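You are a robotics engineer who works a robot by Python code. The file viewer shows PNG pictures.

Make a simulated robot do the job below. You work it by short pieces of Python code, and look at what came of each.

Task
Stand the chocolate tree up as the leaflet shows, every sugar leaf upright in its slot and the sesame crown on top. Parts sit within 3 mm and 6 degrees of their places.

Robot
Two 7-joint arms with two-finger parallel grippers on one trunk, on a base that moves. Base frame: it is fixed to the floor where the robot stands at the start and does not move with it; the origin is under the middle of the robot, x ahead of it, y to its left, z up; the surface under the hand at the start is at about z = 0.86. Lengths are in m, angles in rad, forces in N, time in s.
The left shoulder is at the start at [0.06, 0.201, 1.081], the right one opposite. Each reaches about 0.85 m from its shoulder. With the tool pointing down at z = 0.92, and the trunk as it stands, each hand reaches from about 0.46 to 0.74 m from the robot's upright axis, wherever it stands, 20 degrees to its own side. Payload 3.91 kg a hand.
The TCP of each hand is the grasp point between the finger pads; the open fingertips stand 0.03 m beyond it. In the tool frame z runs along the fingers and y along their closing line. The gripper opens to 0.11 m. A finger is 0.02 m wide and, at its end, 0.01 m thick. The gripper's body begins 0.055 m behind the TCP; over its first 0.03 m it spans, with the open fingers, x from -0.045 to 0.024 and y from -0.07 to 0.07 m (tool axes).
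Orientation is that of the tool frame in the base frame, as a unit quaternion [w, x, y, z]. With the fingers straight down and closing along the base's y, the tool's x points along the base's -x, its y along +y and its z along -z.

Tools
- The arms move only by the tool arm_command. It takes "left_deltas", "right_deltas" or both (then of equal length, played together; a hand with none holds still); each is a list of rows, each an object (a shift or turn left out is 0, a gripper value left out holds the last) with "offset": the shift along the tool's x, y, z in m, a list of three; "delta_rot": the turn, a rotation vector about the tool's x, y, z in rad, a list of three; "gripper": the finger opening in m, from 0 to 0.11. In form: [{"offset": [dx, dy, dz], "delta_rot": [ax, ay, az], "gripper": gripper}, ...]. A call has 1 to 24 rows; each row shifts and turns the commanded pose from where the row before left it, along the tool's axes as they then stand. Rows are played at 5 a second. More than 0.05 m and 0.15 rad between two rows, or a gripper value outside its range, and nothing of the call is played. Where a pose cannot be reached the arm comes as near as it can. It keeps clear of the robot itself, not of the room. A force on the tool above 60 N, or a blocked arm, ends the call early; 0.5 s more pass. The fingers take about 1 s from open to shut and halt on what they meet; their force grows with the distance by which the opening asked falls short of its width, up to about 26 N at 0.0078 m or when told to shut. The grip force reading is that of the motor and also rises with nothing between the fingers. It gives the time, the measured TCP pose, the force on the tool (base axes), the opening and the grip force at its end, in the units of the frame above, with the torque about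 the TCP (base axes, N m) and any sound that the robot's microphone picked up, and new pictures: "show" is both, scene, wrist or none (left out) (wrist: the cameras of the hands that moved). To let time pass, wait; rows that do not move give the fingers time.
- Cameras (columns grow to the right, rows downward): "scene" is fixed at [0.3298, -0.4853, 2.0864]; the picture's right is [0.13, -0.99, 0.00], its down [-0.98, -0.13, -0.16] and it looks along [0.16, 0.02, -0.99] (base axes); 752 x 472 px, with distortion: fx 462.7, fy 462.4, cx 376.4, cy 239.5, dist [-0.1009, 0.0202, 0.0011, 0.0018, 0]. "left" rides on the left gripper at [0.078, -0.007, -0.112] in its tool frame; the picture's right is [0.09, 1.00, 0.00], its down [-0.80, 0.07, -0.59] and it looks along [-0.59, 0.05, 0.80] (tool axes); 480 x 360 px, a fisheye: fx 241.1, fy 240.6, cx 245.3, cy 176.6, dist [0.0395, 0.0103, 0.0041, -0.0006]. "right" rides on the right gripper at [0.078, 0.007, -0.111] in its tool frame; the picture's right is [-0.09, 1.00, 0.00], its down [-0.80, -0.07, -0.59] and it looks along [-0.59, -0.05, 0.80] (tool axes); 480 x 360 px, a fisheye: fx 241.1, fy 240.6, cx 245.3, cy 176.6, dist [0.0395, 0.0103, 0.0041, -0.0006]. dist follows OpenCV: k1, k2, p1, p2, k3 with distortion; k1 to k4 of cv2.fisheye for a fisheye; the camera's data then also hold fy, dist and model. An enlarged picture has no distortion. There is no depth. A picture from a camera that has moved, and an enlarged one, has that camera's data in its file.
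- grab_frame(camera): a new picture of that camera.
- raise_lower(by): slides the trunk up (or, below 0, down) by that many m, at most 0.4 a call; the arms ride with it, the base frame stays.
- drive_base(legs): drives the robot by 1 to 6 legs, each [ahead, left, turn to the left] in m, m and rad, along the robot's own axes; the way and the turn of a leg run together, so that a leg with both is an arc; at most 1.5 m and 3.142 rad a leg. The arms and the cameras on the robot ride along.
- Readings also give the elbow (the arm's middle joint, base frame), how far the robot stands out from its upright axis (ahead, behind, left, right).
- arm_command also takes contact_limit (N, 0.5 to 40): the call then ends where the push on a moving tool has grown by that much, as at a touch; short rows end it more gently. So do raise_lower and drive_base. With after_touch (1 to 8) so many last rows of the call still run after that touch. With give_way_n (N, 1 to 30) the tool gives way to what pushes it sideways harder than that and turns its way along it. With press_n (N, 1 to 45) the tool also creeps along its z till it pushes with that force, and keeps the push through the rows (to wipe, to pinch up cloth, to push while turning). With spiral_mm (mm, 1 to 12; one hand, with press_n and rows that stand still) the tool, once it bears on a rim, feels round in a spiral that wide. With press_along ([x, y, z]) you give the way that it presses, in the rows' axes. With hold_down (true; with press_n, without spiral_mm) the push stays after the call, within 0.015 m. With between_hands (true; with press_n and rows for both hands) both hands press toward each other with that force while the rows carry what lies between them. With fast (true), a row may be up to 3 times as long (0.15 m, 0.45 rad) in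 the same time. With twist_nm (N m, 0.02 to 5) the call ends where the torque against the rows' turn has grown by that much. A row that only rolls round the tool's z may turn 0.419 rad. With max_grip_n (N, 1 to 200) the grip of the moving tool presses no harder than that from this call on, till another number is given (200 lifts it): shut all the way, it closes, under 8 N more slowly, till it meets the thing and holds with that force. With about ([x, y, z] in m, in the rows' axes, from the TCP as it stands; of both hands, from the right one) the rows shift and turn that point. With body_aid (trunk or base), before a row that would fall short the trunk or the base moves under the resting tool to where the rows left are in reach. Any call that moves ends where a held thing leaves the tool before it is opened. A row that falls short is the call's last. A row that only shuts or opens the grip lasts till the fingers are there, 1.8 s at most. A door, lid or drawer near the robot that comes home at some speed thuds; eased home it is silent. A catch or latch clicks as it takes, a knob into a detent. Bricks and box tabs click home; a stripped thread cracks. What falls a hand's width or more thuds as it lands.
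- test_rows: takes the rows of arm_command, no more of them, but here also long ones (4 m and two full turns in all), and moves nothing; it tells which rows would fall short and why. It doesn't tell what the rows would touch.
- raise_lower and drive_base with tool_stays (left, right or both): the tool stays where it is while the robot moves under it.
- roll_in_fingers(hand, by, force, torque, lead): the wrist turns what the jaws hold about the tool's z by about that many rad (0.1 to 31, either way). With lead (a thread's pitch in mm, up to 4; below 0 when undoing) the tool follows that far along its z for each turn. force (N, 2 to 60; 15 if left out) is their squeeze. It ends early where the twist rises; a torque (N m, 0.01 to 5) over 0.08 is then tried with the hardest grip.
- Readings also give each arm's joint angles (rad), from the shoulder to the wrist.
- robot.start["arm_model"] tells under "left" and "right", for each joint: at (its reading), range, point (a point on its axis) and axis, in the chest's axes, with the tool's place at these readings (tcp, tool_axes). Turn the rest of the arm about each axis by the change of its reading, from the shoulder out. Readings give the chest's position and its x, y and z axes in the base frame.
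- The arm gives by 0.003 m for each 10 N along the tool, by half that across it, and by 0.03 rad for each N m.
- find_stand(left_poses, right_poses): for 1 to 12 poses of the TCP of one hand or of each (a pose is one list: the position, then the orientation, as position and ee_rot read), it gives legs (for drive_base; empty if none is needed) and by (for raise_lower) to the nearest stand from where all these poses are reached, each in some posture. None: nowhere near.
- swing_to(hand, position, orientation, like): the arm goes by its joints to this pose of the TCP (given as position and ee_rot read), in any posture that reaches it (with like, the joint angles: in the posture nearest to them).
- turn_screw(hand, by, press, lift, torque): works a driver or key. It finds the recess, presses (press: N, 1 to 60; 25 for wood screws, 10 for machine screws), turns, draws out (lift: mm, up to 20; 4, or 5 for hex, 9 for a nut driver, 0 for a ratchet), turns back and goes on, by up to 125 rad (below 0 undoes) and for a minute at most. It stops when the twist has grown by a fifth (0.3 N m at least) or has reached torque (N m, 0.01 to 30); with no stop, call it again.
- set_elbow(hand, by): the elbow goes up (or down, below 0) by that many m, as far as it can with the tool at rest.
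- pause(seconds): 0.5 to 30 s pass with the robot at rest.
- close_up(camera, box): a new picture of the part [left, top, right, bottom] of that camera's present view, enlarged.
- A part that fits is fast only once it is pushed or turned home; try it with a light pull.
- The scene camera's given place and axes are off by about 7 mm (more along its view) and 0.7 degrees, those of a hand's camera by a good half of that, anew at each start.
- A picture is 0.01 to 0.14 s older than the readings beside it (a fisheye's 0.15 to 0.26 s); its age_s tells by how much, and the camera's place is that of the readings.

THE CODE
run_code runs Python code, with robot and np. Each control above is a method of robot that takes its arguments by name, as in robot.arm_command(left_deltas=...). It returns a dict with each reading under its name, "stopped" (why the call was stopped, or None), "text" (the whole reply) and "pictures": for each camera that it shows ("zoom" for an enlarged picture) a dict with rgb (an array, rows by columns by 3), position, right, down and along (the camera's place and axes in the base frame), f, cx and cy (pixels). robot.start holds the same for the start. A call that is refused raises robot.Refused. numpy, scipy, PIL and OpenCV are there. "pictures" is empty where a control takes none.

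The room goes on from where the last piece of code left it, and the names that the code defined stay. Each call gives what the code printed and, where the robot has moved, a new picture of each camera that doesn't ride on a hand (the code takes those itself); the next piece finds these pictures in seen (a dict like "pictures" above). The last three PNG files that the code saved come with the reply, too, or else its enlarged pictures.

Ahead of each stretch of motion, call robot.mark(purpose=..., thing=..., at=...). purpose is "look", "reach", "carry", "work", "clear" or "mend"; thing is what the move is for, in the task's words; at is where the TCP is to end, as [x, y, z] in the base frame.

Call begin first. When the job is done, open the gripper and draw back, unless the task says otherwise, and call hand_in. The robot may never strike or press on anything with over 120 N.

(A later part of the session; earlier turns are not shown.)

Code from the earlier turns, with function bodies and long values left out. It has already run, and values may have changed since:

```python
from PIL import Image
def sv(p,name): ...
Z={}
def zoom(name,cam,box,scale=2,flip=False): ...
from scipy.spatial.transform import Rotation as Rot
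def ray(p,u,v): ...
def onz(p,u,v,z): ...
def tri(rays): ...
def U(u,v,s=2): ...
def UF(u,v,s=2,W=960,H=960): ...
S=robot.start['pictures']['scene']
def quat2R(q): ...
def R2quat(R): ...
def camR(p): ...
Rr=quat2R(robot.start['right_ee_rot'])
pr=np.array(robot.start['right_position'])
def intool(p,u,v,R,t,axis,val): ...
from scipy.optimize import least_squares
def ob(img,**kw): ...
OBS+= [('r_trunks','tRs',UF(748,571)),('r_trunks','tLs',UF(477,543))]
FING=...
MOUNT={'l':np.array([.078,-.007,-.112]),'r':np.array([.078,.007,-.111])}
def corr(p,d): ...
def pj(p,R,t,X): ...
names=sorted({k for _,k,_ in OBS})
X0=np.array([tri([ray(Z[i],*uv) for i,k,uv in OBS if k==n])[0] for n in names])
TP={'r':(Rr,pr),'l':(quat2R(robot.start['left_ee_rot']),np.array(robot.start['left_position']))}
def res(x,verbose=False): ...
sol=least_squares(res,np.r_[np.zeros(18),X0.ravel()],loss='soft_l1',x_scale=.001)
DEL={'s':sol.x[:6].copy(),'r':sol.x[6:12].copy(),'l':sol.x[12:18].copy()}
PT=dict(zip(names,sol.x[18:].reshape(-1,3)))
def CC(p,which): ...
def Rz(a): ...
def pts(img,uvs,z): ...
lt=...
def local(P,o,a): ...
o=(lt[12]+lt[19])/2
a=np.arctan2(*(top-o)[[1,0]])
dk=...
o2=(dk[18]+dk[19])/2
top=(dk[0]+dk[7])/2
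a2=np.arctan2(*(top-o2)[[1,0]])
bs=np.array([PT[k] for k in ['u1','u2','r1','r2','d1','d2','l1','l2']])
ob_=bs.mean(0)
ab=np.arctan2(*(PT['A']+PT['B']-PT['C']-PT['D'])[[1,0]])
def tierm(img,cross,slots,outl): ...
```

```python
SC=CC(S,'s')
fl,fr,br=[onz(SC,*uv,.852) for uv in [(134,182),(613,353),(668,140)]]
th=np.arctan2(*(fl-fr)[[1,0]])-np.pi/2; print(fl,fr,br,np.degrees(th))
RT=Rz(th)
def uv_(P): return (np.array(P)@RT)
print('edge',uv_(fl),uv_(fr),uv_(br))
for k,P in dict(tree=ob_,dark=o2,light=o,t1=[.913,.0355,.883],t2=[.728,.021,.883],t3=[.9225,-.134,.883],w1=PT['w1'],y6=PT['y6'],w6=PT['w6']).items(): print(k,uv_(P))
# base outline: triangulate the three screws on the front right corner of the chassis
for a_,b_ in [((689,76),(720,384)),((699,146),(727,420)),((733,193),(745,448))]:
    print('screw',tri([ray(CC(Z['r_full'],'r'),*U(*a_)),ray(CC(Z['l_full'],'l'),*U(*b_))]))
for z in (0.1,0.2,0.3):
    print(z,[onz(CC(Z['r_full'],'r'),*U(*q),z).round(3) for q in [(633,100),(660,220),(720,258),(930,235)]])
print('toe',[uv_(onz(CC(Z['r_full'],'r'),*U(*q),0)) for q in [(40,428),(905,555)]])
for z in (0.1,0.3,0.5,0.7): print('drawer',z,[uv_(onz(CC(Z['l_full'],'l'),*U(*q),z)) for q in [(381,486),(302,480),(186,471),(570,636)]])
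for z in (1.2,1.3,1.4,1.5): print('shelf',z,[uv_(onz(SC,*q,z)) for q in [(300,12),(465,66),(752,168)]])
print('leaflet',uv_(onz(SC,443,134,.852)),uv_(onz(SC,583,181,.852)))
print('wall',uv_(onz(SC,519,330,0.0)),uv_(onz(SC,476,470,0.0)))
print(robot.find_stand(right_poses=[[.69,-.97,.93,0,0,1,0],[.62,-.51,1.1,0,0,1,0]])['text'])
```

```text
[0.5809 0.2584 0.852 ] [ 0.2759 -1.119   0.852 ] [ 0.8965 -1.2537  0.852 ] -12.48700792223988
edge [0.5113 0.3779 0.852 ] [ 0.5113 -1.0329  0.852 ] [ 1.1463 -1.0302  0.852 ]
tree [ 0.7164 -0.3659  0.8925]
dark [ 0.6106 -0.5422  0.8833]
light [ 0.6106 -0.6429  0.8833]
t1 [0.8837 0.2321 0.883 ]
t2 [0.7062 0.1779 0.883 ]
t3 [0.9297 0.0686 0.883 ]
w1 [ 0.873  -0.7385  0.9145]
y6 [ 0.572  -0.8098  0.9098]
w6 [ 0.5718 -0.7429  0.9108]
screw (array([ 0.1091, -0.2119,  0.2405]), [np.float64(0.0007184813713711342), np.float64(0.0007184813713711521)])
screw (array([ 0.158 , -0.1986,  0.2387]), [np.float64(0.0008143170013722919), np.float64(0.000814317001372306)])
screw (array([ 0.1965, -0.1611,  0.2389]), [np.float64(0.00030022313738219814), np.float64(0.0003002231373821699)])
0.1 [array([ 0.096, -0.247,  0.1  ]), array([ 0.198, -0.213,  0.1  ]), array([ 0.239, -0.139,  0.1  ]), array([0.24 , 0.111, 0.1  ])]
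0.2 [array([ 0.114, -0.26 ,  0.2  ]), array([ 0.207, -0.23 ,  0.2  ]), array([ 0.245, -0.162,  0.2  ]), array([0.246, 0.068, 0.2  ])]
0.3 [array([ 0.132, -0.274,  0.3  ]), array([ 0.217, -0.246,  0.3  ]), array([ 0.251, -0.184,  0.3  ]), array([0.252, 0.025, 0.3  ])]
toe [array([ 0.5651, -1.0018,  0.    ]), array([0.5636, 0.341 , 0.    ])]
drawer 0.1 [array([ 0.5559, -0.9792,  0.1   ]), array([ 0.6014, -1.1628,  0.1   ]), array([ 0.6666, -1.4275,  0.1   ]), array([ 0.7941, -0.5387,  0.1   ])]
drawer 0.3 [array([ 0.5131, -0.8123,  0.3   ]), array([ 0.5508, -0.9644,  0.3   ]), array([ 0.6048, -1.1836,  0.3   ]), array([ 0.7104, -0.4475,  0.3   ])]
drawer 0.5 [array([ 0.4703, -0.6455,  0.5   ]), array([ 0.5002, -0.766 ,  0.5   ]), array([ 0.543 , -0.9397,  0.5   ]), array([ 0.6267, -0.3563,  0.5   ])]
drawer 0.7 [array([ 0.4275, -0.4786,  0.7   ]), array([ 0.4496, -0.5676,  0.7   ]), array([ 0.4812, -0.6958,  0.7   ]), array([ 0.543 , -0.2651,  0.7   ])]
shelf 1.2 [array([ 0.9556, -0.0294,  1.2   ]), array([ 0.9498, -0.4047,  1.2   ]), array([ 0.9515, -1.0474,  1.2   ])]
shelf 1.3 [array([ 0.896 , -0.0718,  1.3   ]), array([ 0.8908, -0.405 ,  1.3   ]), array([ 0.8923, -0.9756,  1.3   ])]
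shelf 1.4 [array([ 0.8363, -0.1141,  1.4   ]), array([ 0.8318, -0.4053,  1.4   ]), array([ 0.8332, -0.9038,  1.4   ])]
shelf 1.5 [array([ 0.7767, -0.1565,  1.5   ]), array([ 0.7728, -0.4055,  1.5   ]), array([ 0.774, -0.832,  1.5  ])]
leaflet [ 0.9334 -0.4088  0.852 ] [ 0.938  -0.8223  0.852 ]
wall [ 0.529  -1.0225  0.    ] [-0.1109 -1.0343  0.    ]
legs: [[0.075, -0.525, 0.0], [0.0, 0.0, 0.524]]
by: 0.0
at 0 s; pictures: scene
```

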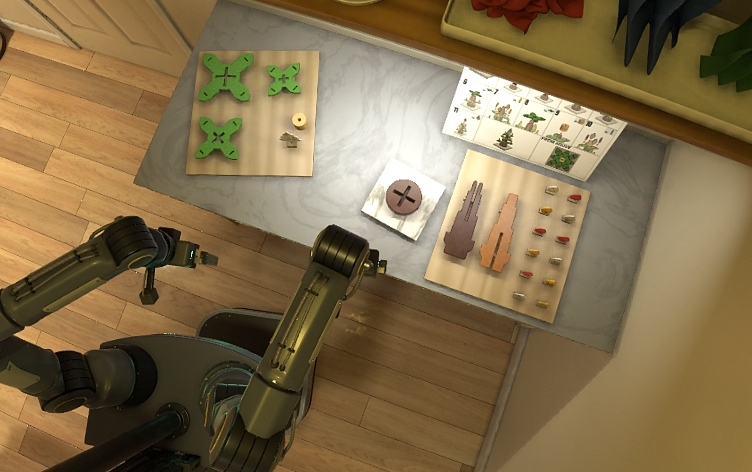

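```python
AM=robot.start['arm_model']
def fk(h,q,jac=False):
    m=AM[h]; R=np.eye(3); t=np.zeros(3); ax=[];pt=[]
    for i in range(7):
        a=np.array(m['axis'][i]);a=a/np.linalg.norm(a);p=np.array(m['point'][i])
        ax.append(R@a);pt.append(R@p+t)
        Ri=Rot.from_rotvec(a*(q[i]-m['at'][i])).as_matrix()
        t=R@(p-Ri@p)+t; R=R@Ri
    P=R@np.array(m['tcp'])+t; T=R@np.array(m['tool_axes']).T
    if not jac: return P,T,np.array(pt)
    J=np.array([np.r_[np.cross(a,P-p),a] for a,p in zip(ax,pt)]).T
    return P,T,np.array(pt),J
def ik(h,P,T,q0,iters=60,null=0.15):
    q=np.array(q0,float); rg=np.array(AM[h]['range']); mid=rg.mean(1); hw=(rg[:,1]-rg[:,0])/2
    for it in range(iters):
        p,t,pt,J=fk(h,q,True); e=np.r_[P-p,0.3*Rot.from_matrix(T@t.T).as_rotvec()]; J=J.copy(); J[3:]*=.3
        Jp=J.T@np.linalg.inv(J@J.T+1e-5*np.eye(6)); s=(q-mid)/hw
        g=-null*s**5 if it<iters-6 else 0*s
        dq=Jp@e+(np.eye(7)-Jp@J)@g; m=np.abs(dq).max()
        if m>.25: dq*=.25/m
        q=np.clip(q+dq,rg[:,0],rg[:,1])
    p,t,pt=fk(h,q); return q,np.linalg.norm(P-p)+.3*np.linalg.norm(Rot.from_matrix(T@t.T).as_rotvec()),pt
D2R=np.pi/180
def lean(camaz,tilt):
    # tool frame: camera (tool +x) toward azimuth camaz; tilt>0: wrist leans toward the camera's side
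    c=np.array([np.cos(camaz*D2R),np.sin(camaz*D2R),0]); up=np.array([0,0,1.]); t=tilt*D2R
    z=-(up*np.cos(t)+c*np.sin(t)); x=c*np.cos(t)-up*np.sin(t); return np.array([x,np.cross(z,x),z]).T
psi=-9.73; tree=np.array([.7164,-.3659,0])
def pol(r,a,z): return tree+np.array([r*np.cos(a*D2R),r*np.sin(a*D2R),z])
seqR=[('dark pick',[.71,-.542,.88],lean(180,-25)),('dark up',[.71,-.5,1.0],lean(175,20)),('dark in',pol(0,0,.972),lean(180+psi,65)),('light pick',[.71,-.643,.88],lean(180,-25)),('light up',[.71,-.52,1.1],lean(220,20)),('light hi',pol(0,0,1.2),lean(270+psi,65)),('light in',pol(0,0,.972),lean(270+psi,65)),('via',[.7,-.55,1.05],lean(180,40)),
('red far',[.873,-.81,.9],lean(90,47)),('red near',[.632,-.743,.9],lean(90,47)),('r35',pol(.077,35,.965),lean(125,47)),('r215',pol(.077,215,.965),lean(125,47)),('r125',pol(.077,125,.965),lean(215,47)),('r305',pol(.077,305,.965),lean(215,47)),
('y near',[.572,-.81,.9],lean(90,20)),('y far',[.813,-.743,.9],lean(90,20)),('y-10',pol(.061,-10,1.03),lean(80,20)),('y170',pol(.061,170,1.03),lean(80,20)),('y80',pol(.061,80,1.03),lean(170,20)),('w far',[.873,-.743,.9],lean(90,20)),('w far2',[.813,-.81,.9],lean(90,20)),('w35',pol(.045,35,1.12),lean(125,20)),('w125',pol(.045,125,1.12),lean(215,20))]
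seqL=[('via',[.7,.1,1.05],lean(-90,0)),('t1 pick',[.884,.232,.878],lean(18,-50)),('t1 via',[.8,-.1,1.1],lean(-40,-50)),('t1 hi',pol(0,0,1.12),lean(psi-90,-50)),('t1 in',pol(0,0,.93),lean(psi-90,-50)),('via',[.7,-.1,1.1],lean(-40,-45)),('t2 pick',[.706,.178,.878],lean(17,-42)),('t2 hi',pol(0,0,1.12),lean(psi-45,-42)),('t2 in',pol(0,0,1.0),lean(psi-45,-42)),('t3 pick',[.93,.069,.878],lean(-66,0)),('t3 pick b',[.93,.069,.878],lean(-156,20)),('t3 hi',pol(0,0,1.12),lean(psi-180,20)),('cap',[.82,-.02,.885],lean(-160,20)),('crown',[.76,-.02,.92],lean(-70,0)),('crown in',pol(0,0,1.17),lean(psi-90,0))]
def evalseq(h,seq,stand,hd=0,zc=1.081):
    q=np.array(AM[h]['at']); Rb=Rz(hd*D2R); c=np.array([stand[0],stand[1],zc]); P0,T0,_=fk(h,q)
    for n,G,T in seq:
        P=Rb.T@(np.array(G)-T[:,2]*.022-c); T=Rb.T@T; rv=Rot.from_matrix(T@T0.T).as_rotvec()
        for s in np.linspace(0,1,6)[1:]:
            q,e,pt=ik(h,P0+s*(P-P0),Rot.from_rotvec(rv*s).as_matrix()@T0,q,iters=14 if s<1 else 40)
        P0,T0=P,T; rg=np.array(AM[h]['range']); mg=np.minimum(q-rg[:,0],rg[:,1]-q)
        print(f'{n:10s} err {e*1000:5.1f} margin {mg.min():.2f} j{mg.argmin()+1}',q.round(2),'elbow',(Rb@pt[3]+c).round(2))
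evalseq('right',seqR,(.215,-.33)); print(); evalseq('left',seqL,(.215,-.33))
zoom('s_lg','scene',[110,205,230,315])
```

```text
dark pick  err   0.0 margin 0.63 j6 [-0.13  0.99 -0.27  1.22 -0.12  1.38  0.06] elbow [ 0.55 -0.56  1.27]
dark up    err   0.0 margin 0.77 j4 [-0.58  0.43 -0.46  1.88 -0.41  0.62  0.52] elbow [ 0.39 -0.56  1.4 ]
dark in    err   0.0 margin 0.51 j4 [-1.61  1.53 -1.23  2.14 -0.07 -0.23  1.36] elbow [ 0.26 -0.22  1.21]
light pick err   0.0 margin 0.58 j6 [ 0.11  0.95 -0.16  1.16 -0.28  1.42 -0.06] elbow [ 0.55 -0.63  1.26]
light up   err   0.0 margin 0.99 j6 [-0.03  0.25  0.1   1.64 -0.2   1.01 -0.54] elbow [ 0.36 -0.64  1.39]
light hi   err   0.0 margin 0.99 j6 [ 0.29  0.39  0.51  1.56  0.65  1.02 -1.56] elbow [ 0.39 -0.67  1.36]
light in   err   0.0 margin 0.88 j4 [ 0.62  0.88  0.74  1.78  0.44  0.59 -1.92] elbow [ 0.48 -0.75  1.23]
via        err   0.0 margin 0.52 j4 [-1.25  0.36 -1.34  2.13  0.23  0.21 -0.27] elbow [ 0.31 -0.53  1.42]
red far    err   0.0 margin 0.56 j2 [-0.14  1.5  -1.43  0.7   0.29  1.05  1.37] elbow [ 0.61 -0.49  1.12]
red near   err   0.0 margin 0.69 j4 [-0.74  1.32 -1.34  1.96  0.17  0.39  1.39] elbow [ 0.52 -0.35  1.24]
r35        err   0.0 margin 0.63 j2 [-1.18  1.43 -1.04  1.2  -0.05  1.06  1.61] elbow [ 0.4  -0.26  1.23]
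r215       err   0.0 margin 0.77 j1 [-1.48  1.22 -1.07  1.88 -0.15  0.74  1.71] elbow [ 0.3  -0.27  1.3 ]
r125       err   0.0 margin 0.46 j4 [-1.26  0.87 -0.96  2.2  -0.86 -0.51  0.94] elbow [ 0.35 -0.38  1.37]
r305       err   0.0 margin 0.66 j4 [-0.75  0.76 -0.92  2.   -1.31 -0.63  0.98] elbow [ 0.44 -0.46  1.37]
y near     err   0.0 margin 0.69 j4 [-0.13  0.51 -0.84  1.96 -0.47  0.46  1.38] elbow [ 0.44 -0.61  1.37]
y far      err   0.0 margin 1.02 j6 [-0.09  1.   -0.64  1.08 -0.18  0.98  1.42] elbow [ 0.56 -0.57  1.26]
y-10       err   0.0 margin 0.43 j6 [-0.79  1.15 -0.82  0.88  0.09  1.57  2.  ] elbow [ 0.49 -0.37  1.29]
y170       err   0.0 margin 0.60 j6 [-1.21  1.04 -1.05  1.4   0.22  1.41  2.01] elbow [ 0.38 -0.33  1.34]
y80        err   0.0 margin 1.14 j6 [-1.04  0.8  -0.63  1.51 -0.12  0.87  0.77] elbow [ 0.4  -0.42  1.37]
w far      err   0.0 margin 0.62 j4 [-0.05  1.24 -0.86  0.66  0.14  1.21  1.3 ] elbow [ 0.59 -0.55  1.19]
w far2     err   0.0 margin 0.92 j4 [-0.02  1.07 -0.85  0.96  0.09  1.    1.17] elbow [ 0.57 -0.58  1.24]
w35        err   0.0 margin 0.58 j6 [-1.01  0.92 -0.81  1.05 -0.04  1.43  1.35] elbow [ 0.42 -0.39  1.35]
w125       err   0.0 margin 1.02 j6 [-0.85  0.44 -0.37  1.56 -0.13  0.99 -0.07] elbow [ 0.37 -0.53  1.41]

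via        err   0.0 margin 0.72 j6 [-0.06  0.49 -0.61  1.28 -0.04  1.29  1.11] elbow [ 0.43 -0.03  1.36]
t1 pick    err   0.0 margin 1.13 j4 [ 0.54  0.92 -0.12  1.16  1.29  0.11  1.5 ] elbow [0.5  0.07 1.22]
t1 via     err   0.0 margin 1.03 j4 [-0.02  0.34 -0.26  1.62  0.72  0.72  1.68] elbow [ 0.39 -0.02  1.38]
t1 hi      err   0.0 margin 0.78 j6 [-0.25  0.64  0.01  1.33  0.56  1.23  1.48] elbow [ 0.47 -0.08  1.35]
t1 in      err   0.0 margin 1.10 j6 [-0.09  0.92  0.06  1.5   0.62  0.91  1.12] elbow [ 0.54 -0.08  1.28]
via        err   0.0 margin 0.74 j4 [-0.07  0.07 -0.28  1.91  0.51  0.69  1.81] elbow [ 0.3  -0.01  1.4 ]
t2 pick    err   0.0 margin 0.76 j5 [ 0.32  0.61 -0.53  1.86  2.1   0.37  0.7 ] elbow [0.46 0.03 1.32]
t2 hi      err   0.0 margin 0.94 j4 [-1.06  0.5  -0.81  1.71  0.73  0.69  2.03] elbow [ 0.35 -0.16  1.41]
t2 in      err   0.0 margin 0.77 j4 [-0.79  0.64 -0.55  1.88  1.16  0.44  1.5 ] elbow [ 0.42 -0.17  1.38]
t3 pick    err 552.8 margin 0.00 j4 [ 0.54  1.69 -0.85  0.03  0.59  2.01  2.04] elbow [0.56 0.02 0.99]
t3 pick b  err   0.0 margin 0.68 j4 [ 0.02  1.2  -0.76  0.72  0.38  0.89  0.01] elbow [ 0.59 -0.08  1.19]
t3 hi      err   0.0 margin 0.96 j6 [-1.17  0.71 -0.8   1.39  0.08  1.04  0.28] elbow [ 0.36 -0.23  1.39]
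cap        err   0.0 margin 1.16 j2 [-0.29  0.9  -0.71  1.48  0.25  0.5   0.01] elbow [ 0.53 -0.13  1.3 ]
crown      err   0.0 margin 0.94 j6 [-0.41  0.98 -1.06  1.38  0.56  1.07  1.34] elbow [ 0.53 -0.17  1.3 ]
crown in   err   0.0 margin 0.29 j6 [-0.96  0.91 -0.84  0.84  0.3   1.72  1.75] elbow [ 0.43 -0.26  1.35]
at 0 s; pictures: s_lg.png
```

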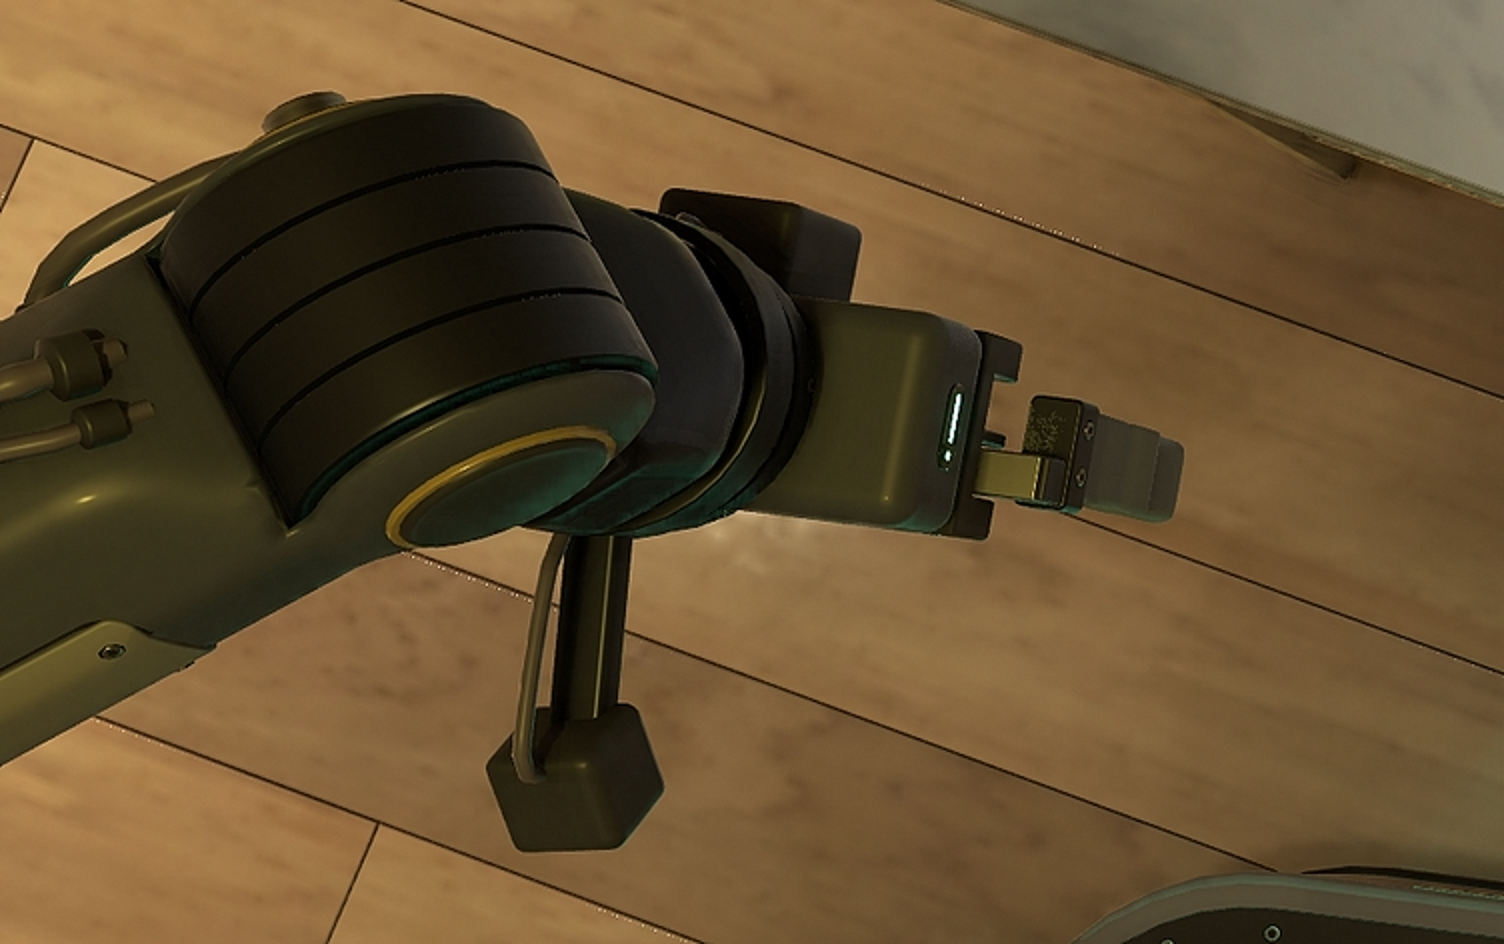

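```python
LOG=[]
def keep(r,tag=''):
    global ST
    ST={**ST,**{k:v for k,v in r.items() if k not in('pictures',)}}; LOG.append((tag,{k:v for k,v in r.items() if k!='pictures'})); return r
ST=dict(robot.start)
goal=RT@np.array([.212,-.33,0]); h0=-0.002; dth=th-h0
ch=Rz(-h0)@(goal-np.array([0,-.0016,0])); tw=Rz(-dth/2)@ch*((dth/2)/np.sin(dth/2)); print(goal,tw,dth)
robot.mark(purpose='reach',thing='dark trunk',at=[float(x) for x in RT@np.array([.71,-.542,.90])])
r=keep(robot.drive_base(legs=[[float(tw[0]),float(tw[1]),float(dth)]])); print(r['text'])
x=r['robot x, y, heading']; print(uv_([x[0],x[1],0]),np.degrees(x[2]-th))
```

```text
[ 0.1356 -0.368   0.    ] [ 0.1754 -0.35    0.    ] -0.21593940196570194
time_s: 3.0
left_position: [0.4812, -0.5121, 1.1583]
left_ee_rot: [-0.001, 0.111, 0.994, 0.001]
left_ft_force: [0.0, 1.0, -0.1]
left_moment: [0.01, -0.03, 0.02]
left_grip_width: 0.1099
left_grasp_force: 0.1
left_joint angles: [-0.846, 0.545, -0.005, 1.4, -0.229, 1.466, 0.897]
left_elbow: [0.3475, -0.2328, 1.3985]
right_position: [0.4285, -0.8572, 1.1911]
right_ee_rot: [-0.001, 0.111, 0.994, 0.001]
right_ft_force: [0.7, -0.3, -0.2]
right_moment: [0.01, 0.01, 0.03]
right_grip_width: 0.1101
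right_grasp_force: 0.0
right_joint angles: [-0.019, 0.115, -0.328, 1.354, -0.295, 1.571, -0.321]
right_elbow: [0.1591, -0.6927, 1.398]
trunk travel left (down, up): [-0.525, 0.065]
robot x, y, heading: [0.1323, -0.3648, -0.223]
stands out: [0.444, 0.287, 0.298, 0.486]
chest position: [0.1349, -0.3664, 1.0813]
chest axes: [[0.9754, -0.2204, -0.0013], [0.2204, 0.9754, 0.001], [0.0011, -0.0012, 1.0]]
[ 0.208  -0.3276  0.    ] -0.2899509091774797
at 3 s; pictures: scene
```

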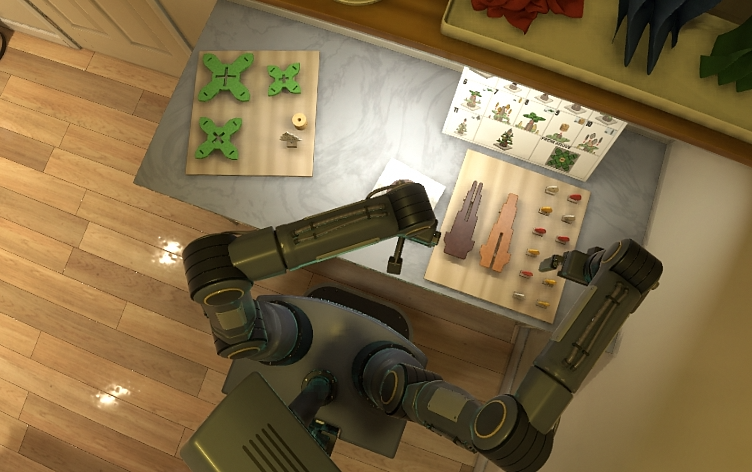

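```python
for c in ['left','right']:
    p=robot.grab_frame(camera=c)['pictures'][c]; Image.fromarray(p['rgb']).resize((960,720),Image.BICUBIC).save(c+'.png')
    R=quat2R(ST[c+'_ee_rot']); print(c,R.T@(p['position']-np.array(ST[c+'_position']))); print(R.T@camR(p))
    P,T,_=fk(c,ST[c+'_joint angles']); Ac=np.array(ST['chest axes']).T; print('fk',Ac@P+ST['chest position']-np.array(ST[c+'_position']))
p=Z['l_f1'];R=TP['l'][0];print(R.T@camR(p),R.T@(p['position']-TP['l'][1]))
```

```text
left [ 0.0796 -0.0051 -0.1116]
[[ 0.0892 -0.8003 -0.5929]
 [ 0.996   0.0724  0.0521]
 [ 0.0012 -0.5952  0.8035]]
fk [-0.0013  0.0022  0.0018]
right [ 0.0782  0.0062 -0.1101]
[[-0.0891 -0.8011 -0.5919]
 [ 0.996  -0.0734 -0.0506]
 [-0.0029 -0.5941  0.8044]]
fk [-0.001   0.0014  0.0009]
[[ 0.0879 -0.7998 -0.5937]
 [ 0.9961  0.0699  0.0534]
 [-0.0012 -0.596   0.8029]] [ 0.0786 -0.0051 -0.1107]
at 3 s; pictures: left.png, right.png
```

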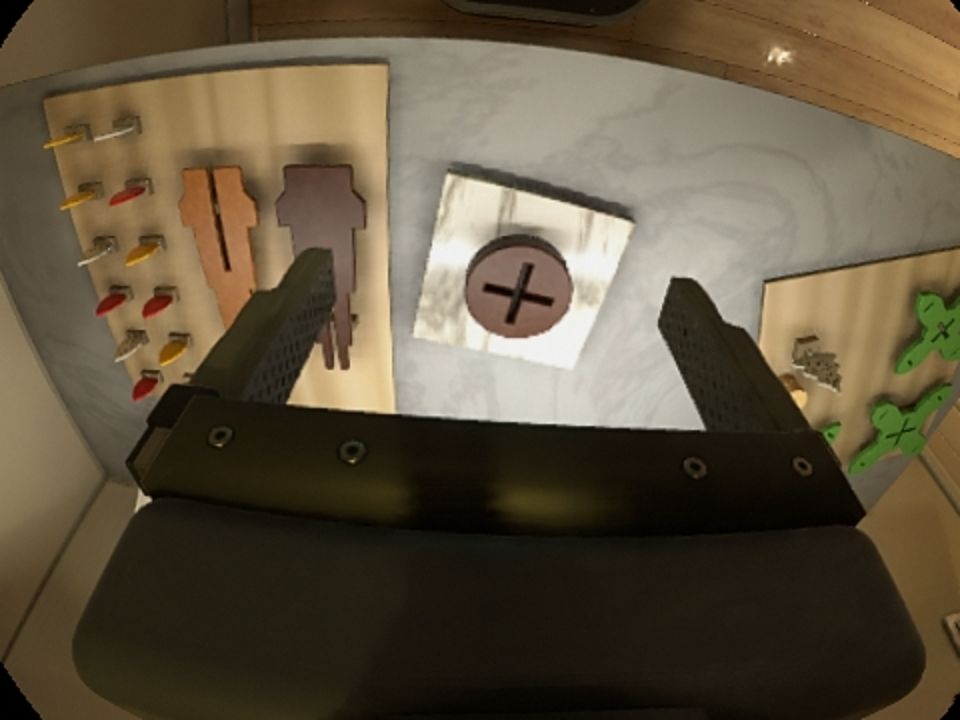

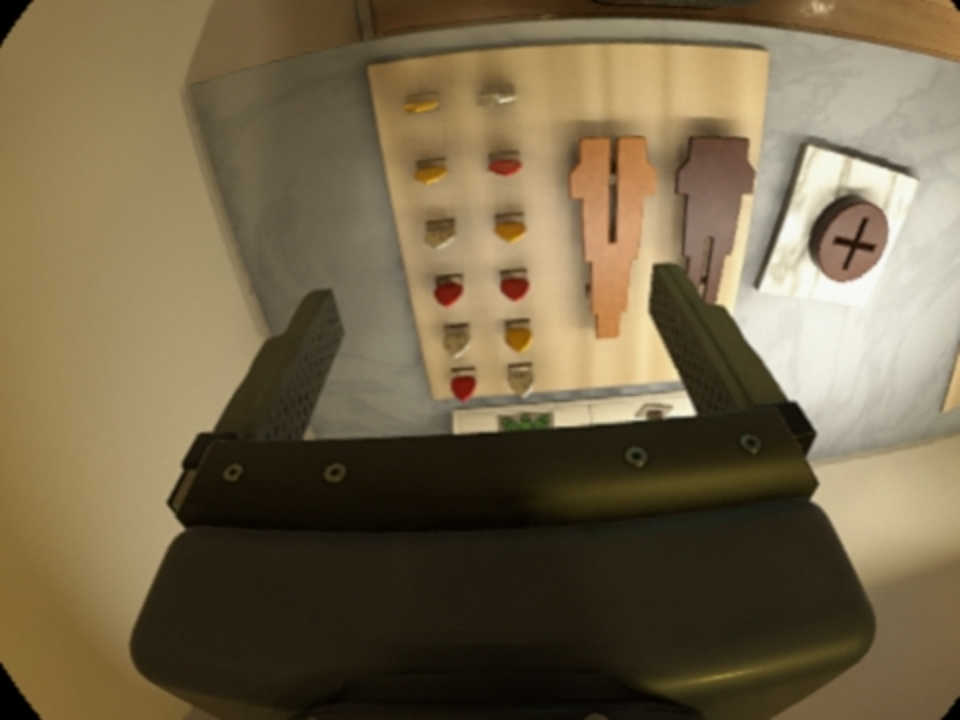

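```python
src=r'''
import numpy as np, cv2
from scipy.spatial.transform import Rotation as Rot
from scipy.ndimage import map_coordinates
from scipy.optimize import least_squares
def ex(v): return cv2.Rodrigues(np.asarray(v,float))[0]
def lg(R): return Rot.from_matrix(R).as_rotvec()
class Prism:
    def __init__(s,loops,z0,z1,edges='tbv',R=None,t=None,holeedges=None):
        s.loops=[np.array(l,float)/1000 for l in loops]; s.z0=z0/1000; s.z1=z1/1000; s.edges=edges; s.he=edges if holeedges is None else holeedges
        s.R=np.eye(3) if R is None else R; s.t=np.zeros(3) if t is None else np.array(t)/1000
        a=s.loops[0]; s.lo=a.min(0)-.001; ext=a.max(0)+.001-s.lo; s.res=max(.0001,ext.max()/1500)
        m=np.zeros((int(ext[1]/s.res)+2,int(ext[0]/s.res)+2),np.uint8)
        for i,l in enumerate(s.loops): cv2.fillPoly(m,[np.round((l-s.lo)/s.res*16).astype(np.int32)],0 if i else 1,shift=4)
        s.sd=(cv2.distanceTransform(m,cv2.DIST_L2,3)-cv2.distanceTransform(1-m,cv2.DIST_L2,3))*s.res
    def segs(s):
        o=[]
        for j,l in enumerate(s.loops):
            n=len(l); E=s.he if j else s.edges
            for i in range(n):
                a,b,c=l[i-1],l[i],l[(i+1)%n]
                if 't' in E: o.append((np.r_[b,s.z1],np.r_[c,s.z1]))
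                if 'b' in E: o.append((np.r_[b,s.z0],np.r_[c,s.z0]))
                u=(b-a)/np.linalg.norm(b-a); v=(c-b)/np.linalg.norm(c-b)
                if 'v' in E and u@v<.6: o.append((np.r_[b,s.z0],np.r_[b,s.z1]))
        return [(s.R@a+s.t,s.R@b+s.t) for a,b in o]
    def hit(s,C,P,eps=.0002):
        C=(C-s.t)@s.R; P=(P-s.t)@s.R; d=C-P
        lo=np.r_[s.lo,s.z0+eps]; hi=np.r_[s.lo+(np.array(s.sd.shape[::-1])-1)*s.res,s.z1-eps]
        d=np.where(np.abs(d)<1e-9,1e-9,d); t0=(lo-P)/d; t1=(hi-P)/d
        a=np.maximum(np.minimum(t0,t1).max(1),0); b=np.minimum(np.maximum(t0,t1).min(1),1); ok=np.where(b>a)[0]; out=np.zeros(len(P),bool)
        if len(ok):
            f=np.linspace(0,1,40)**1.5; tt=a[ok,None]+(b-a)[ok,None]*f
            q=((P[ok,None,:2]+tt[...,None]*d[ok,None,:2]-s.lo)/s.res+.5).astype(int)
            v=s.sd[np.clip(q[...,1],0,s.sd.shape[0]-1),np.clip(q[...,0],0,s.sd.shape[1]-1)]
            out[ok]=(v>eps).any(1)
        return out
def project(V,Rc,tc,X):
    c=(X-tc)@Rc; z=np.maximum(c[:,2],1e-3); return np.stack([V['f']*c[:,0]/z+V['cx'],V['f']*c[:,1]/z+V['cy']],1)
def samples(V,Rc,tc,prisms,R,t,occ,step=5,margin=3):
    P=[];D=[]
    for pr in prisms:
        for a,b in pr.segs():
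            A,B=R@a+t,R@b+t
            if min((A-tc)@Rc[:,2],(B-tc)@Rc[:,2])<.02: continue
            q=project(V,Rc,tc,np.array([A,B])); L=np.linalg.norm(q[1]-q[0])
            if L<2*margin: continue
            n=int(min(max(1,(L-2*margin)/step),120)); m=margin/L; f=m+(1-2*m)*(np.arange(n)+.5)/n
            P.append(a+f[:,None]*(b-a)); D.append(np.tile((b-a)/np.linalg.norm(b-a),(n,1)))
    if not P: return np.zeros((0,3)),np.zeros((0,3))
    P=np.vstack(P);D=np.vstack(D); W=P@R.T+t; q=project(V,Rc,tc,W); H,Wd=V['rgb'].shape[:2]
    ok=(q[:,0]>4)&(q[:,0]<Wd-5)&(q[:,1]>4)&(q[:,1]<H-5); P,D,W=P[ok],D[ok],W[ok]; vis=np.ones(len(P),bool)
    for prs,Ro,to in occ:
        for pr in prs:
            i=np.where(vis)[0]
            if len(i): vis[i[pr.hit((tc-to)@Ro,(W[i]-to)@Ro)]]=False
    return P[vis],D[vis]
def search(V,q,tn,rng,thr=1.0):
    if 'g' not in V: V['g']=cv2.GaussianBlur(np.log(V['rgb'].astype(np.float32)+25)*50,(0,0),.8)
    n=np.stack([-tn[:,1],tn[:,0]],1); s=np.arange(-rng-1,rng+1.01,.5); prof=0
    for k in (-1.5,0,1.5):
        xy=(q[:,None,:]+s[None,:,None]*n[:,None,:]+k*tn[:,None,:]).astype(np.float32)
        prof=prof+cv2.remap(V['g'],xy[...,0],xy[...,1],cv2.INTER_LINEAR,borderMode=cv2.BORDER_REPLICATE)/3
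    g=np.linalg.norm(prof[:,2:]-prof[:,:-2],axis=2); s=s[1:-1]
    pk=np.zeros_like(g,bool); pk[:,1:-1]=(g[:,1:-1]>=g[:,:-2])&(g[:,1:-1]>g[:,2:])
    sc=np.where(pk&(g>thr),np.minimum(g,8)**.7*np.exp(-.5*(s/(rng*.7))**2),0); j=np.clip(sc.argmax(1),1,len(s)-2); i=np.arange(len(q))
    a,b,c=g[i,j-1],g[i,j],g[i,j+1]; d=s[j]+.5*np.clip(.5*(a-c)/np.minimum(a-2*b+c,-1e-6),-1,1)
    return q+d[:,None]*n,n,np.where(sc[i,j]>0,np.minimum(b/3,1),0)
def match(V,Rc,tc,prisms,R,t,occ,rng,step=5):
    P,D=samples(V,Rc,tc,prisms,R,t,occ,step)
    if not len(P): return P,np.zeros((0,2)),np.zeros((0,2)),np.zeros(0)
    q=project(V,Rc,tc,P@R.T+t); tn=project(V,Rc,tc,(P+D*1e-4)@R.T+t)-q; tn/=np.linalg.norm(tn,axis=1)[:,None]
    e,n,w=search(V,q,tn,rng); k=w>0
    return P[k],e[k],n[k],w[k]
'''
open('ef.py','w').write(src); exec(src)
zoom('r1_leaf','right',[212,150,276,206],flip=True)
zoom('l1_crown','left',[385,160,430,210],flip=True)
zoom('l1_leaf','left',[40,135,105,205],flip=True)
```

```text
at 3 s; pictures: r1_leaf.png, l1_crown.png, l1_leaf.png
```

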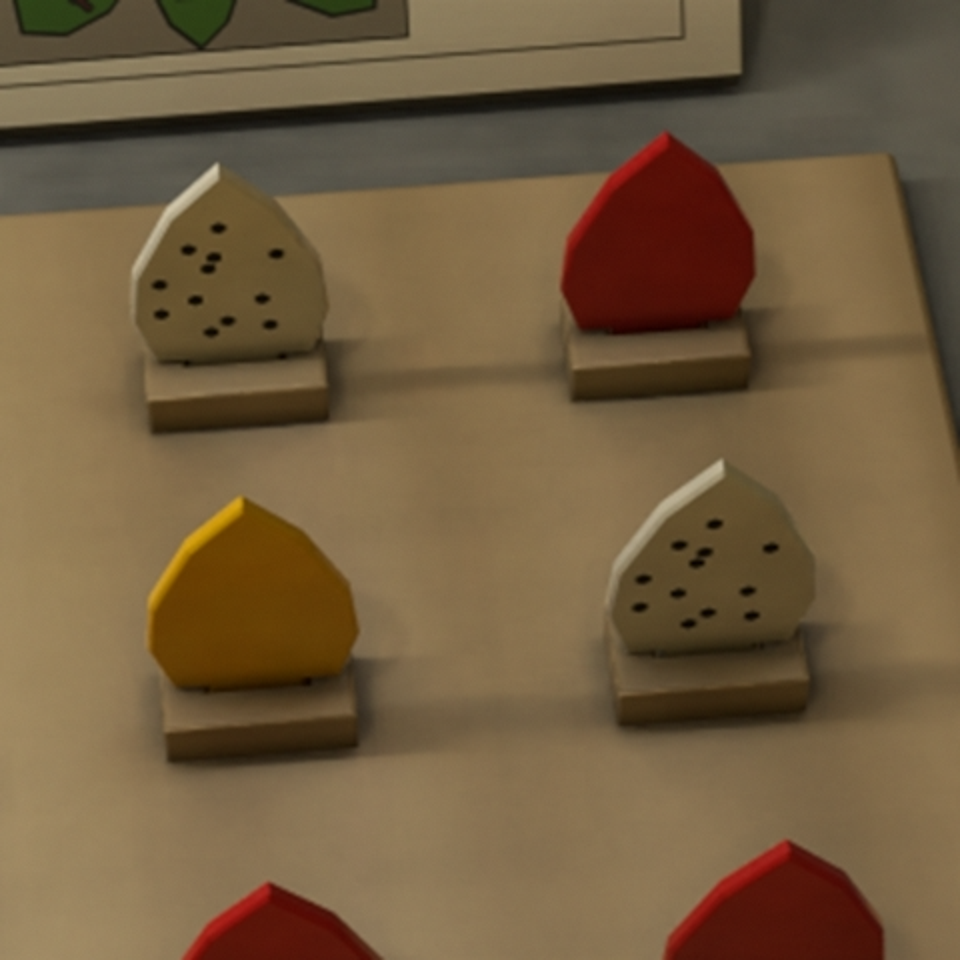

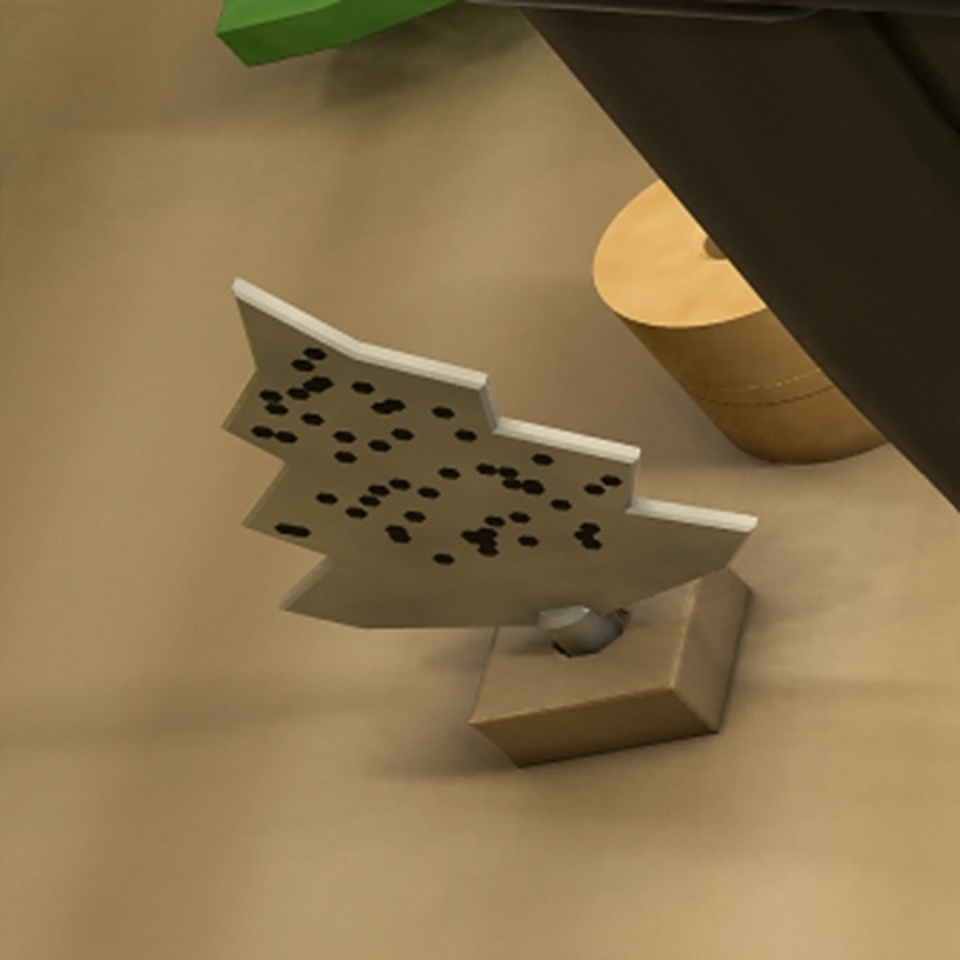

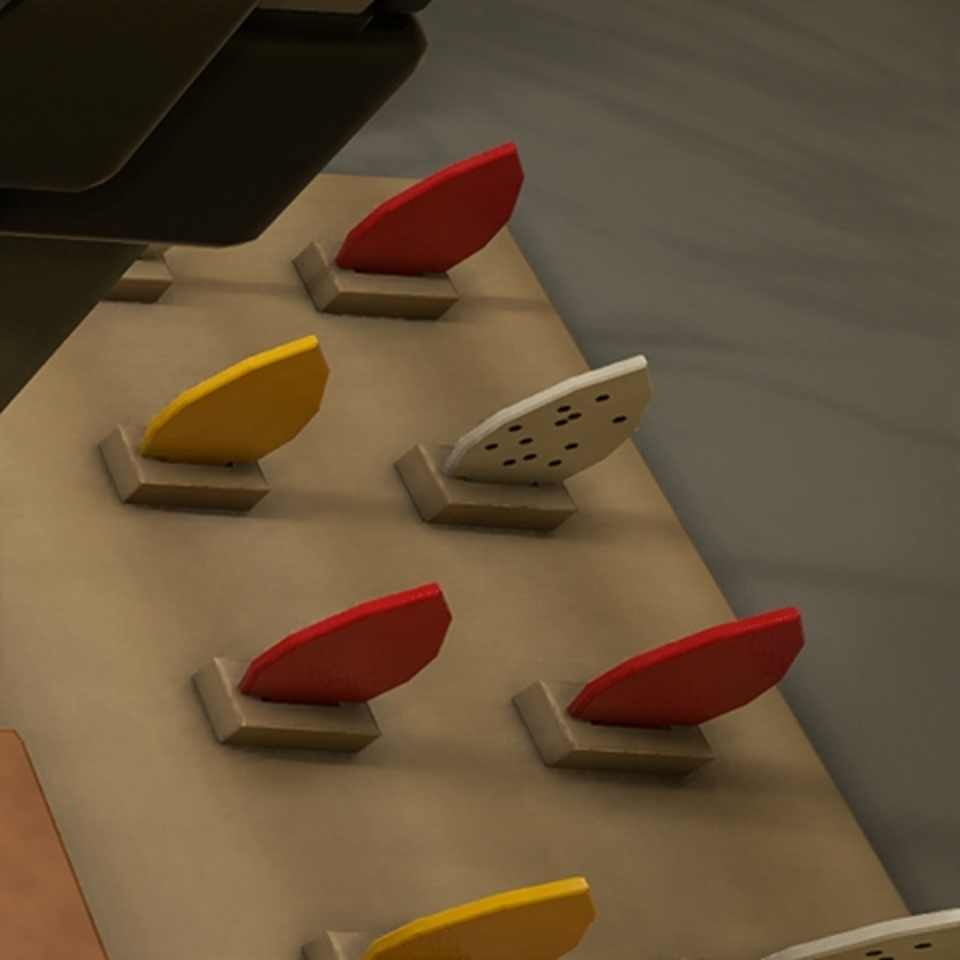

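```python
src2=r'''
def sym(h): return h+[(x,-y) for x,y in h[::-1] if y!=0]
def rect(a,b,cx=0,cy=0): return [(cx-a,cy-b),(cx+a,cy-b),(cx+a,cy+b),(cx-a,cy+b)]
def rot2(l,deg):
    c,s=np.cos(np.radians(deg)),np.sin(np.radians(deg)); return [(c*x-s*y,s*x+c*y) for x,y in l]
def four(l): return sum([rot2(l,90*k) for k in range(4)],[])
def cross(L,w): return four([(L,-w),(L,w),(w,w)])
def circ(r,n=24,ph=0): return [(r*np.cos(2*np.pi*(k+ph)/n),r*np.sin(2*np.pi*(k+ph)/n)) for k in range(n)]
def hand_prisms(g):
    g=g*500; o=[Prism([rect(25,56)],-140,-54.5,'')]
    for s in (1,-1):
        o+=[Prism([rect(10.3,5.5,0,s*(g+5))],5,30.5,''),Prism([rect(10.3,9,0,s*(g+8.5))],-55,12,''),Prism([rect(16,10,0,s*(g+8))],-70,-45,'')]
    return o
_HP={}
def HP(g):
    k=round(g,4)
    if k not in _HP: _HP[k]=hand_prisms(k)
    return _HP[k]
'''
open('ef.py','a').write(src2); exec(src2)
side=[(0,28),(2.3,30.1),(21.3,30.1),(32.3,40.4),(55.2,40.4),(55.2,29.1),(120.4,26.5),(120.4,20.1),(181,18.6),(181,13.1),(209.5,13.1),(213.4,11)]
MOD={}
MOD['dark']=[Prism([sym(side+[(213.4,5.3),(210.3,3.65),(100.2,3.65)])],-3,3,'tb')]
MOD['light']=[Prism([sym([(102,3.65),(2.5,3.65),(0,5.3)]+side)],-3,3,'tb')]
MOD['base']=[Prism([rect(85,85)],-40.5,-24.5,'tv'),Prism([circ(50,24,0),cross(32.2,4.45)],-24.5,0,'t')]
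def tier(out,cr,r,t=10):
    return [Prism([four(out+[(x,-y) for x,y in out[::-1] if y!=0]),cr]+[rot2(rect(2.25,7.85,r,0),90*k) for k in range(4)],-t,0,'tbv',holeedges='t')]
MOD['t1']=tier([(34.4,-22.6),(36.4,-18.1),(73,-21),(92.4,-13.8),(103.3,0)],rot2(cross(30.4,3.75),45),77)
MOD['t2']=tier([(27.4,-16.4),(56.3,-19),(74,-11.8),(85,0)],cross(21.3,3.8),60.8)
MOD['t3']=tier([(20.7,-13.9),(40.1,-17.1),(54.3,-10.1),(65.4,0)],rot2(cross(14.3,3.8),45),44.5)
def pose(p,az): return [Rz(az*D2R),np.array(p,float)]
W={'base':pose([.7164,-.3659,.8925],psi),'dark':pose([.6106,-.5422,.8803],.1),'light':pose([.6106,-.6429,.8803],0),'t1':pose([.8837,.2321,.883],-27),'t2':pose([.7062,.1779,.883],-28.2),'t3':pose([.9297,.0686,.883],-21)}
MT={'l':(np.array([[.0886,-.8,-.5933],[.996,.0712,.0528],[0,-.5956,.8032]]),np.array([.0785,-.006,-.1113])),'r':(np.array([[-.0897,-.801,-.5919],[.996,-.0724,-.053],[0,-.5942,.8043]]),np.array([.0783,.0066,-.1103]))}
MT={k:(Rot.from_matrix(R).as_matrix(),t) for k,(R,t) in MT.items()}
POSEID={}; PN={}
def mkview(p,c,g=.11):
    V=dict(rgb=p['rgb'],f=p['f'],cx=p['cx'],cy=p['cy'],c=c,gw=g,R=Rot.from_matrix(RT.T@camR(p)).as_matrix(),t=RT.T@np.array(p['position']))
    key=(c,)+tuple(np.round(p['position'],4))+tuple(np.round(p['along'],4))+tuple(np.round(p['right'],4)); V['pid']=POSEID.setdefault(key,len(POSEID)); return V
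def campose(V,d=None,pn=None):
    d=DEL[V['c']] if d is None else d; pn=PN.get(V['pid'],np.zeros(6)) if pn is None else pn
    return ex(pn[3:])@V['R']@ex(d[3:]), V['t']+V['R']@d[:3]+pn[:3]
# finger frame in the true camera frame
def fing_from_del(c):
    Rm,tm=MT[c]; d=DEL[c]; R=Rm@ex(d[3:]); t=tm+Rm@d[:3]; return [R,t]   # camera pose in tool frame
CT={c:fing_from_del(c) for c in 'lr'}
def toolpose(V):
    Rc,tc=campose(V); R=Rc@CT[V['c']][0].T; return R,tc-R@CT[V['c']][1]
def occl(V,Wd):
    o=[(MOD[k],*Wd[k]) for k in Wd]
    if V['c']!='s': o.append((HP(V['gw']),*toolpose(V)))
    return o
def overlay(V,names,Wd=None,scale=2,name=None,rot=0):
    Wd=Wd or W; im=cv2.resize(V['rgb'],None,fx=scale,fy=scale,interpolation=cv2.INTER_CUBIC); Rc,tc=campose(V); oc=occl(V,Wd)
    for k in names:
        P,D=samples(V,Rc,tc,MOD[k],*Wd[k],oc,step=3,margin=1)
        if len(P):
            for q in (project(V,Rc,tc,P@Wd[k][0].T+Wd[k][1])+.5)*scale-.5: cv2.circle(im,(int(q[0]*16),int(q[1]*16)),14,(0,255,255),-1,cv2.LINE_AA,4)
    im=np.ascontiguousarray(np.rot90(im,rot))
    if name: Image.fromarray(im).save(name+'.png')
    return im
CAMN={'l':'left','r':'right','s':'scene'}
FULL={}
def pix(c,X):
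    p=FULL[c]; V=mkview(p,c); Rc,tc=campose(V); cc=(np.atleast_2d(X)-tc)@Rc; K=np.array([[p['f'],0,p['cx']],[0,p['fy'],p['cy']],[0,0,1]])
    if p['model']=='fisheye': return cv2.fisheye.projectPoints(cc[None],np.zeros(3),np.zeros(3),K,np.array(p['dist']))[0][0]
    return cv2.projectPoints(cc,np.zeros(3),np.zeros(3),K,np.array(p['dist']))[0][:,0]
def grab(c):
    FULL[c]=robot.grab_frame(camera=CAMN[c])['pictures'][CAMN[c]]; return FULL[c]
def corners(k,Wd=None):
    Wd=Wd or W; return np.array([Wd[k][0]@a+Wd[k][1] for pr in MOD[k] for a,b in pr.segs()])
def look(c,X,pad=5):
    q=pix(c,X); H,Wd=FULL[c]['rgb'].shape[:2]; lo=np.maximum(q.min(0)-pad,0); hi=np.minimum(q.max(0)+pad,[Wd,H])
    p=robot.close_up(camera=CAMN[c],box=[int(lo[0]),int(lo[1]),int(np.ceil(hi[0])),int(np.ceil(hi[1]))])['pictures']['zoom']
    return mkview(p,c,ST[CAMN[c]+'_grip_width'] if c!='s' else 0)
for c in 'lrs': grab(c)
for uv in [(196/2,397/2),(822/2,432/2),(150/2,497/2),(864/2,520/2),(75/2,640/2),(925/2,650/2)]:
    V=mkview(FULL['l'],'l'); Rt,tt=toolpose(V); print(intool(CC(FULL['l'],'l'),*uv,RT@Rt,RT@tt,0,.024))
BAV=[(mkview(Z[n],n[0]),o) for n,o in [('s_base',['base']),('s_trunks',['dark','light']),('s_t1',['t1','t3']),('s_t2',['t2']),('r_base',['base']),('l_base',['base']),('r_trunks',['dark','light']),('r_tier',['t2'])]]
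for c,k in [('l','base'),('l','dark'),('l','light'),('l','t1'),('l','t2'),('r','base'),('r','dark'),('r','light')]:
    BAV.append((look(c,corners(k)),[k]))
def sheet(ims,name,cols=2):
    h=max(i.shape[0] for i in ims); w=max(i.shape[1] for i in ims); rows=(len(ims)+cols-1)//cols; o=np.zeros((rows*h,cols*w,3),np.uint8)
    for j,i in enumerate(ims): o[j//cols*h:j//cols*h+i.shape[0],j%cols*w:j%cols*w+i.shape[1]]=i
    Image.fromarray(o).save(name+'.png')
sheet([overlay(V,o,scale=1) for V,o in BAV[8:]],'a',4)
```

```text
[ 0.024  -0.0518 -0.0553]
[ 0.024   0.0551 -0.0544]
[ 0.024  -0.0495 -0.0751]
[ 0.024   0.0528 -0.0738]
[ 0.024  -0.0499 -0.0959]
[ 0.024   0.0519 -0.0956]
at 3 s; pictures: a.png
```

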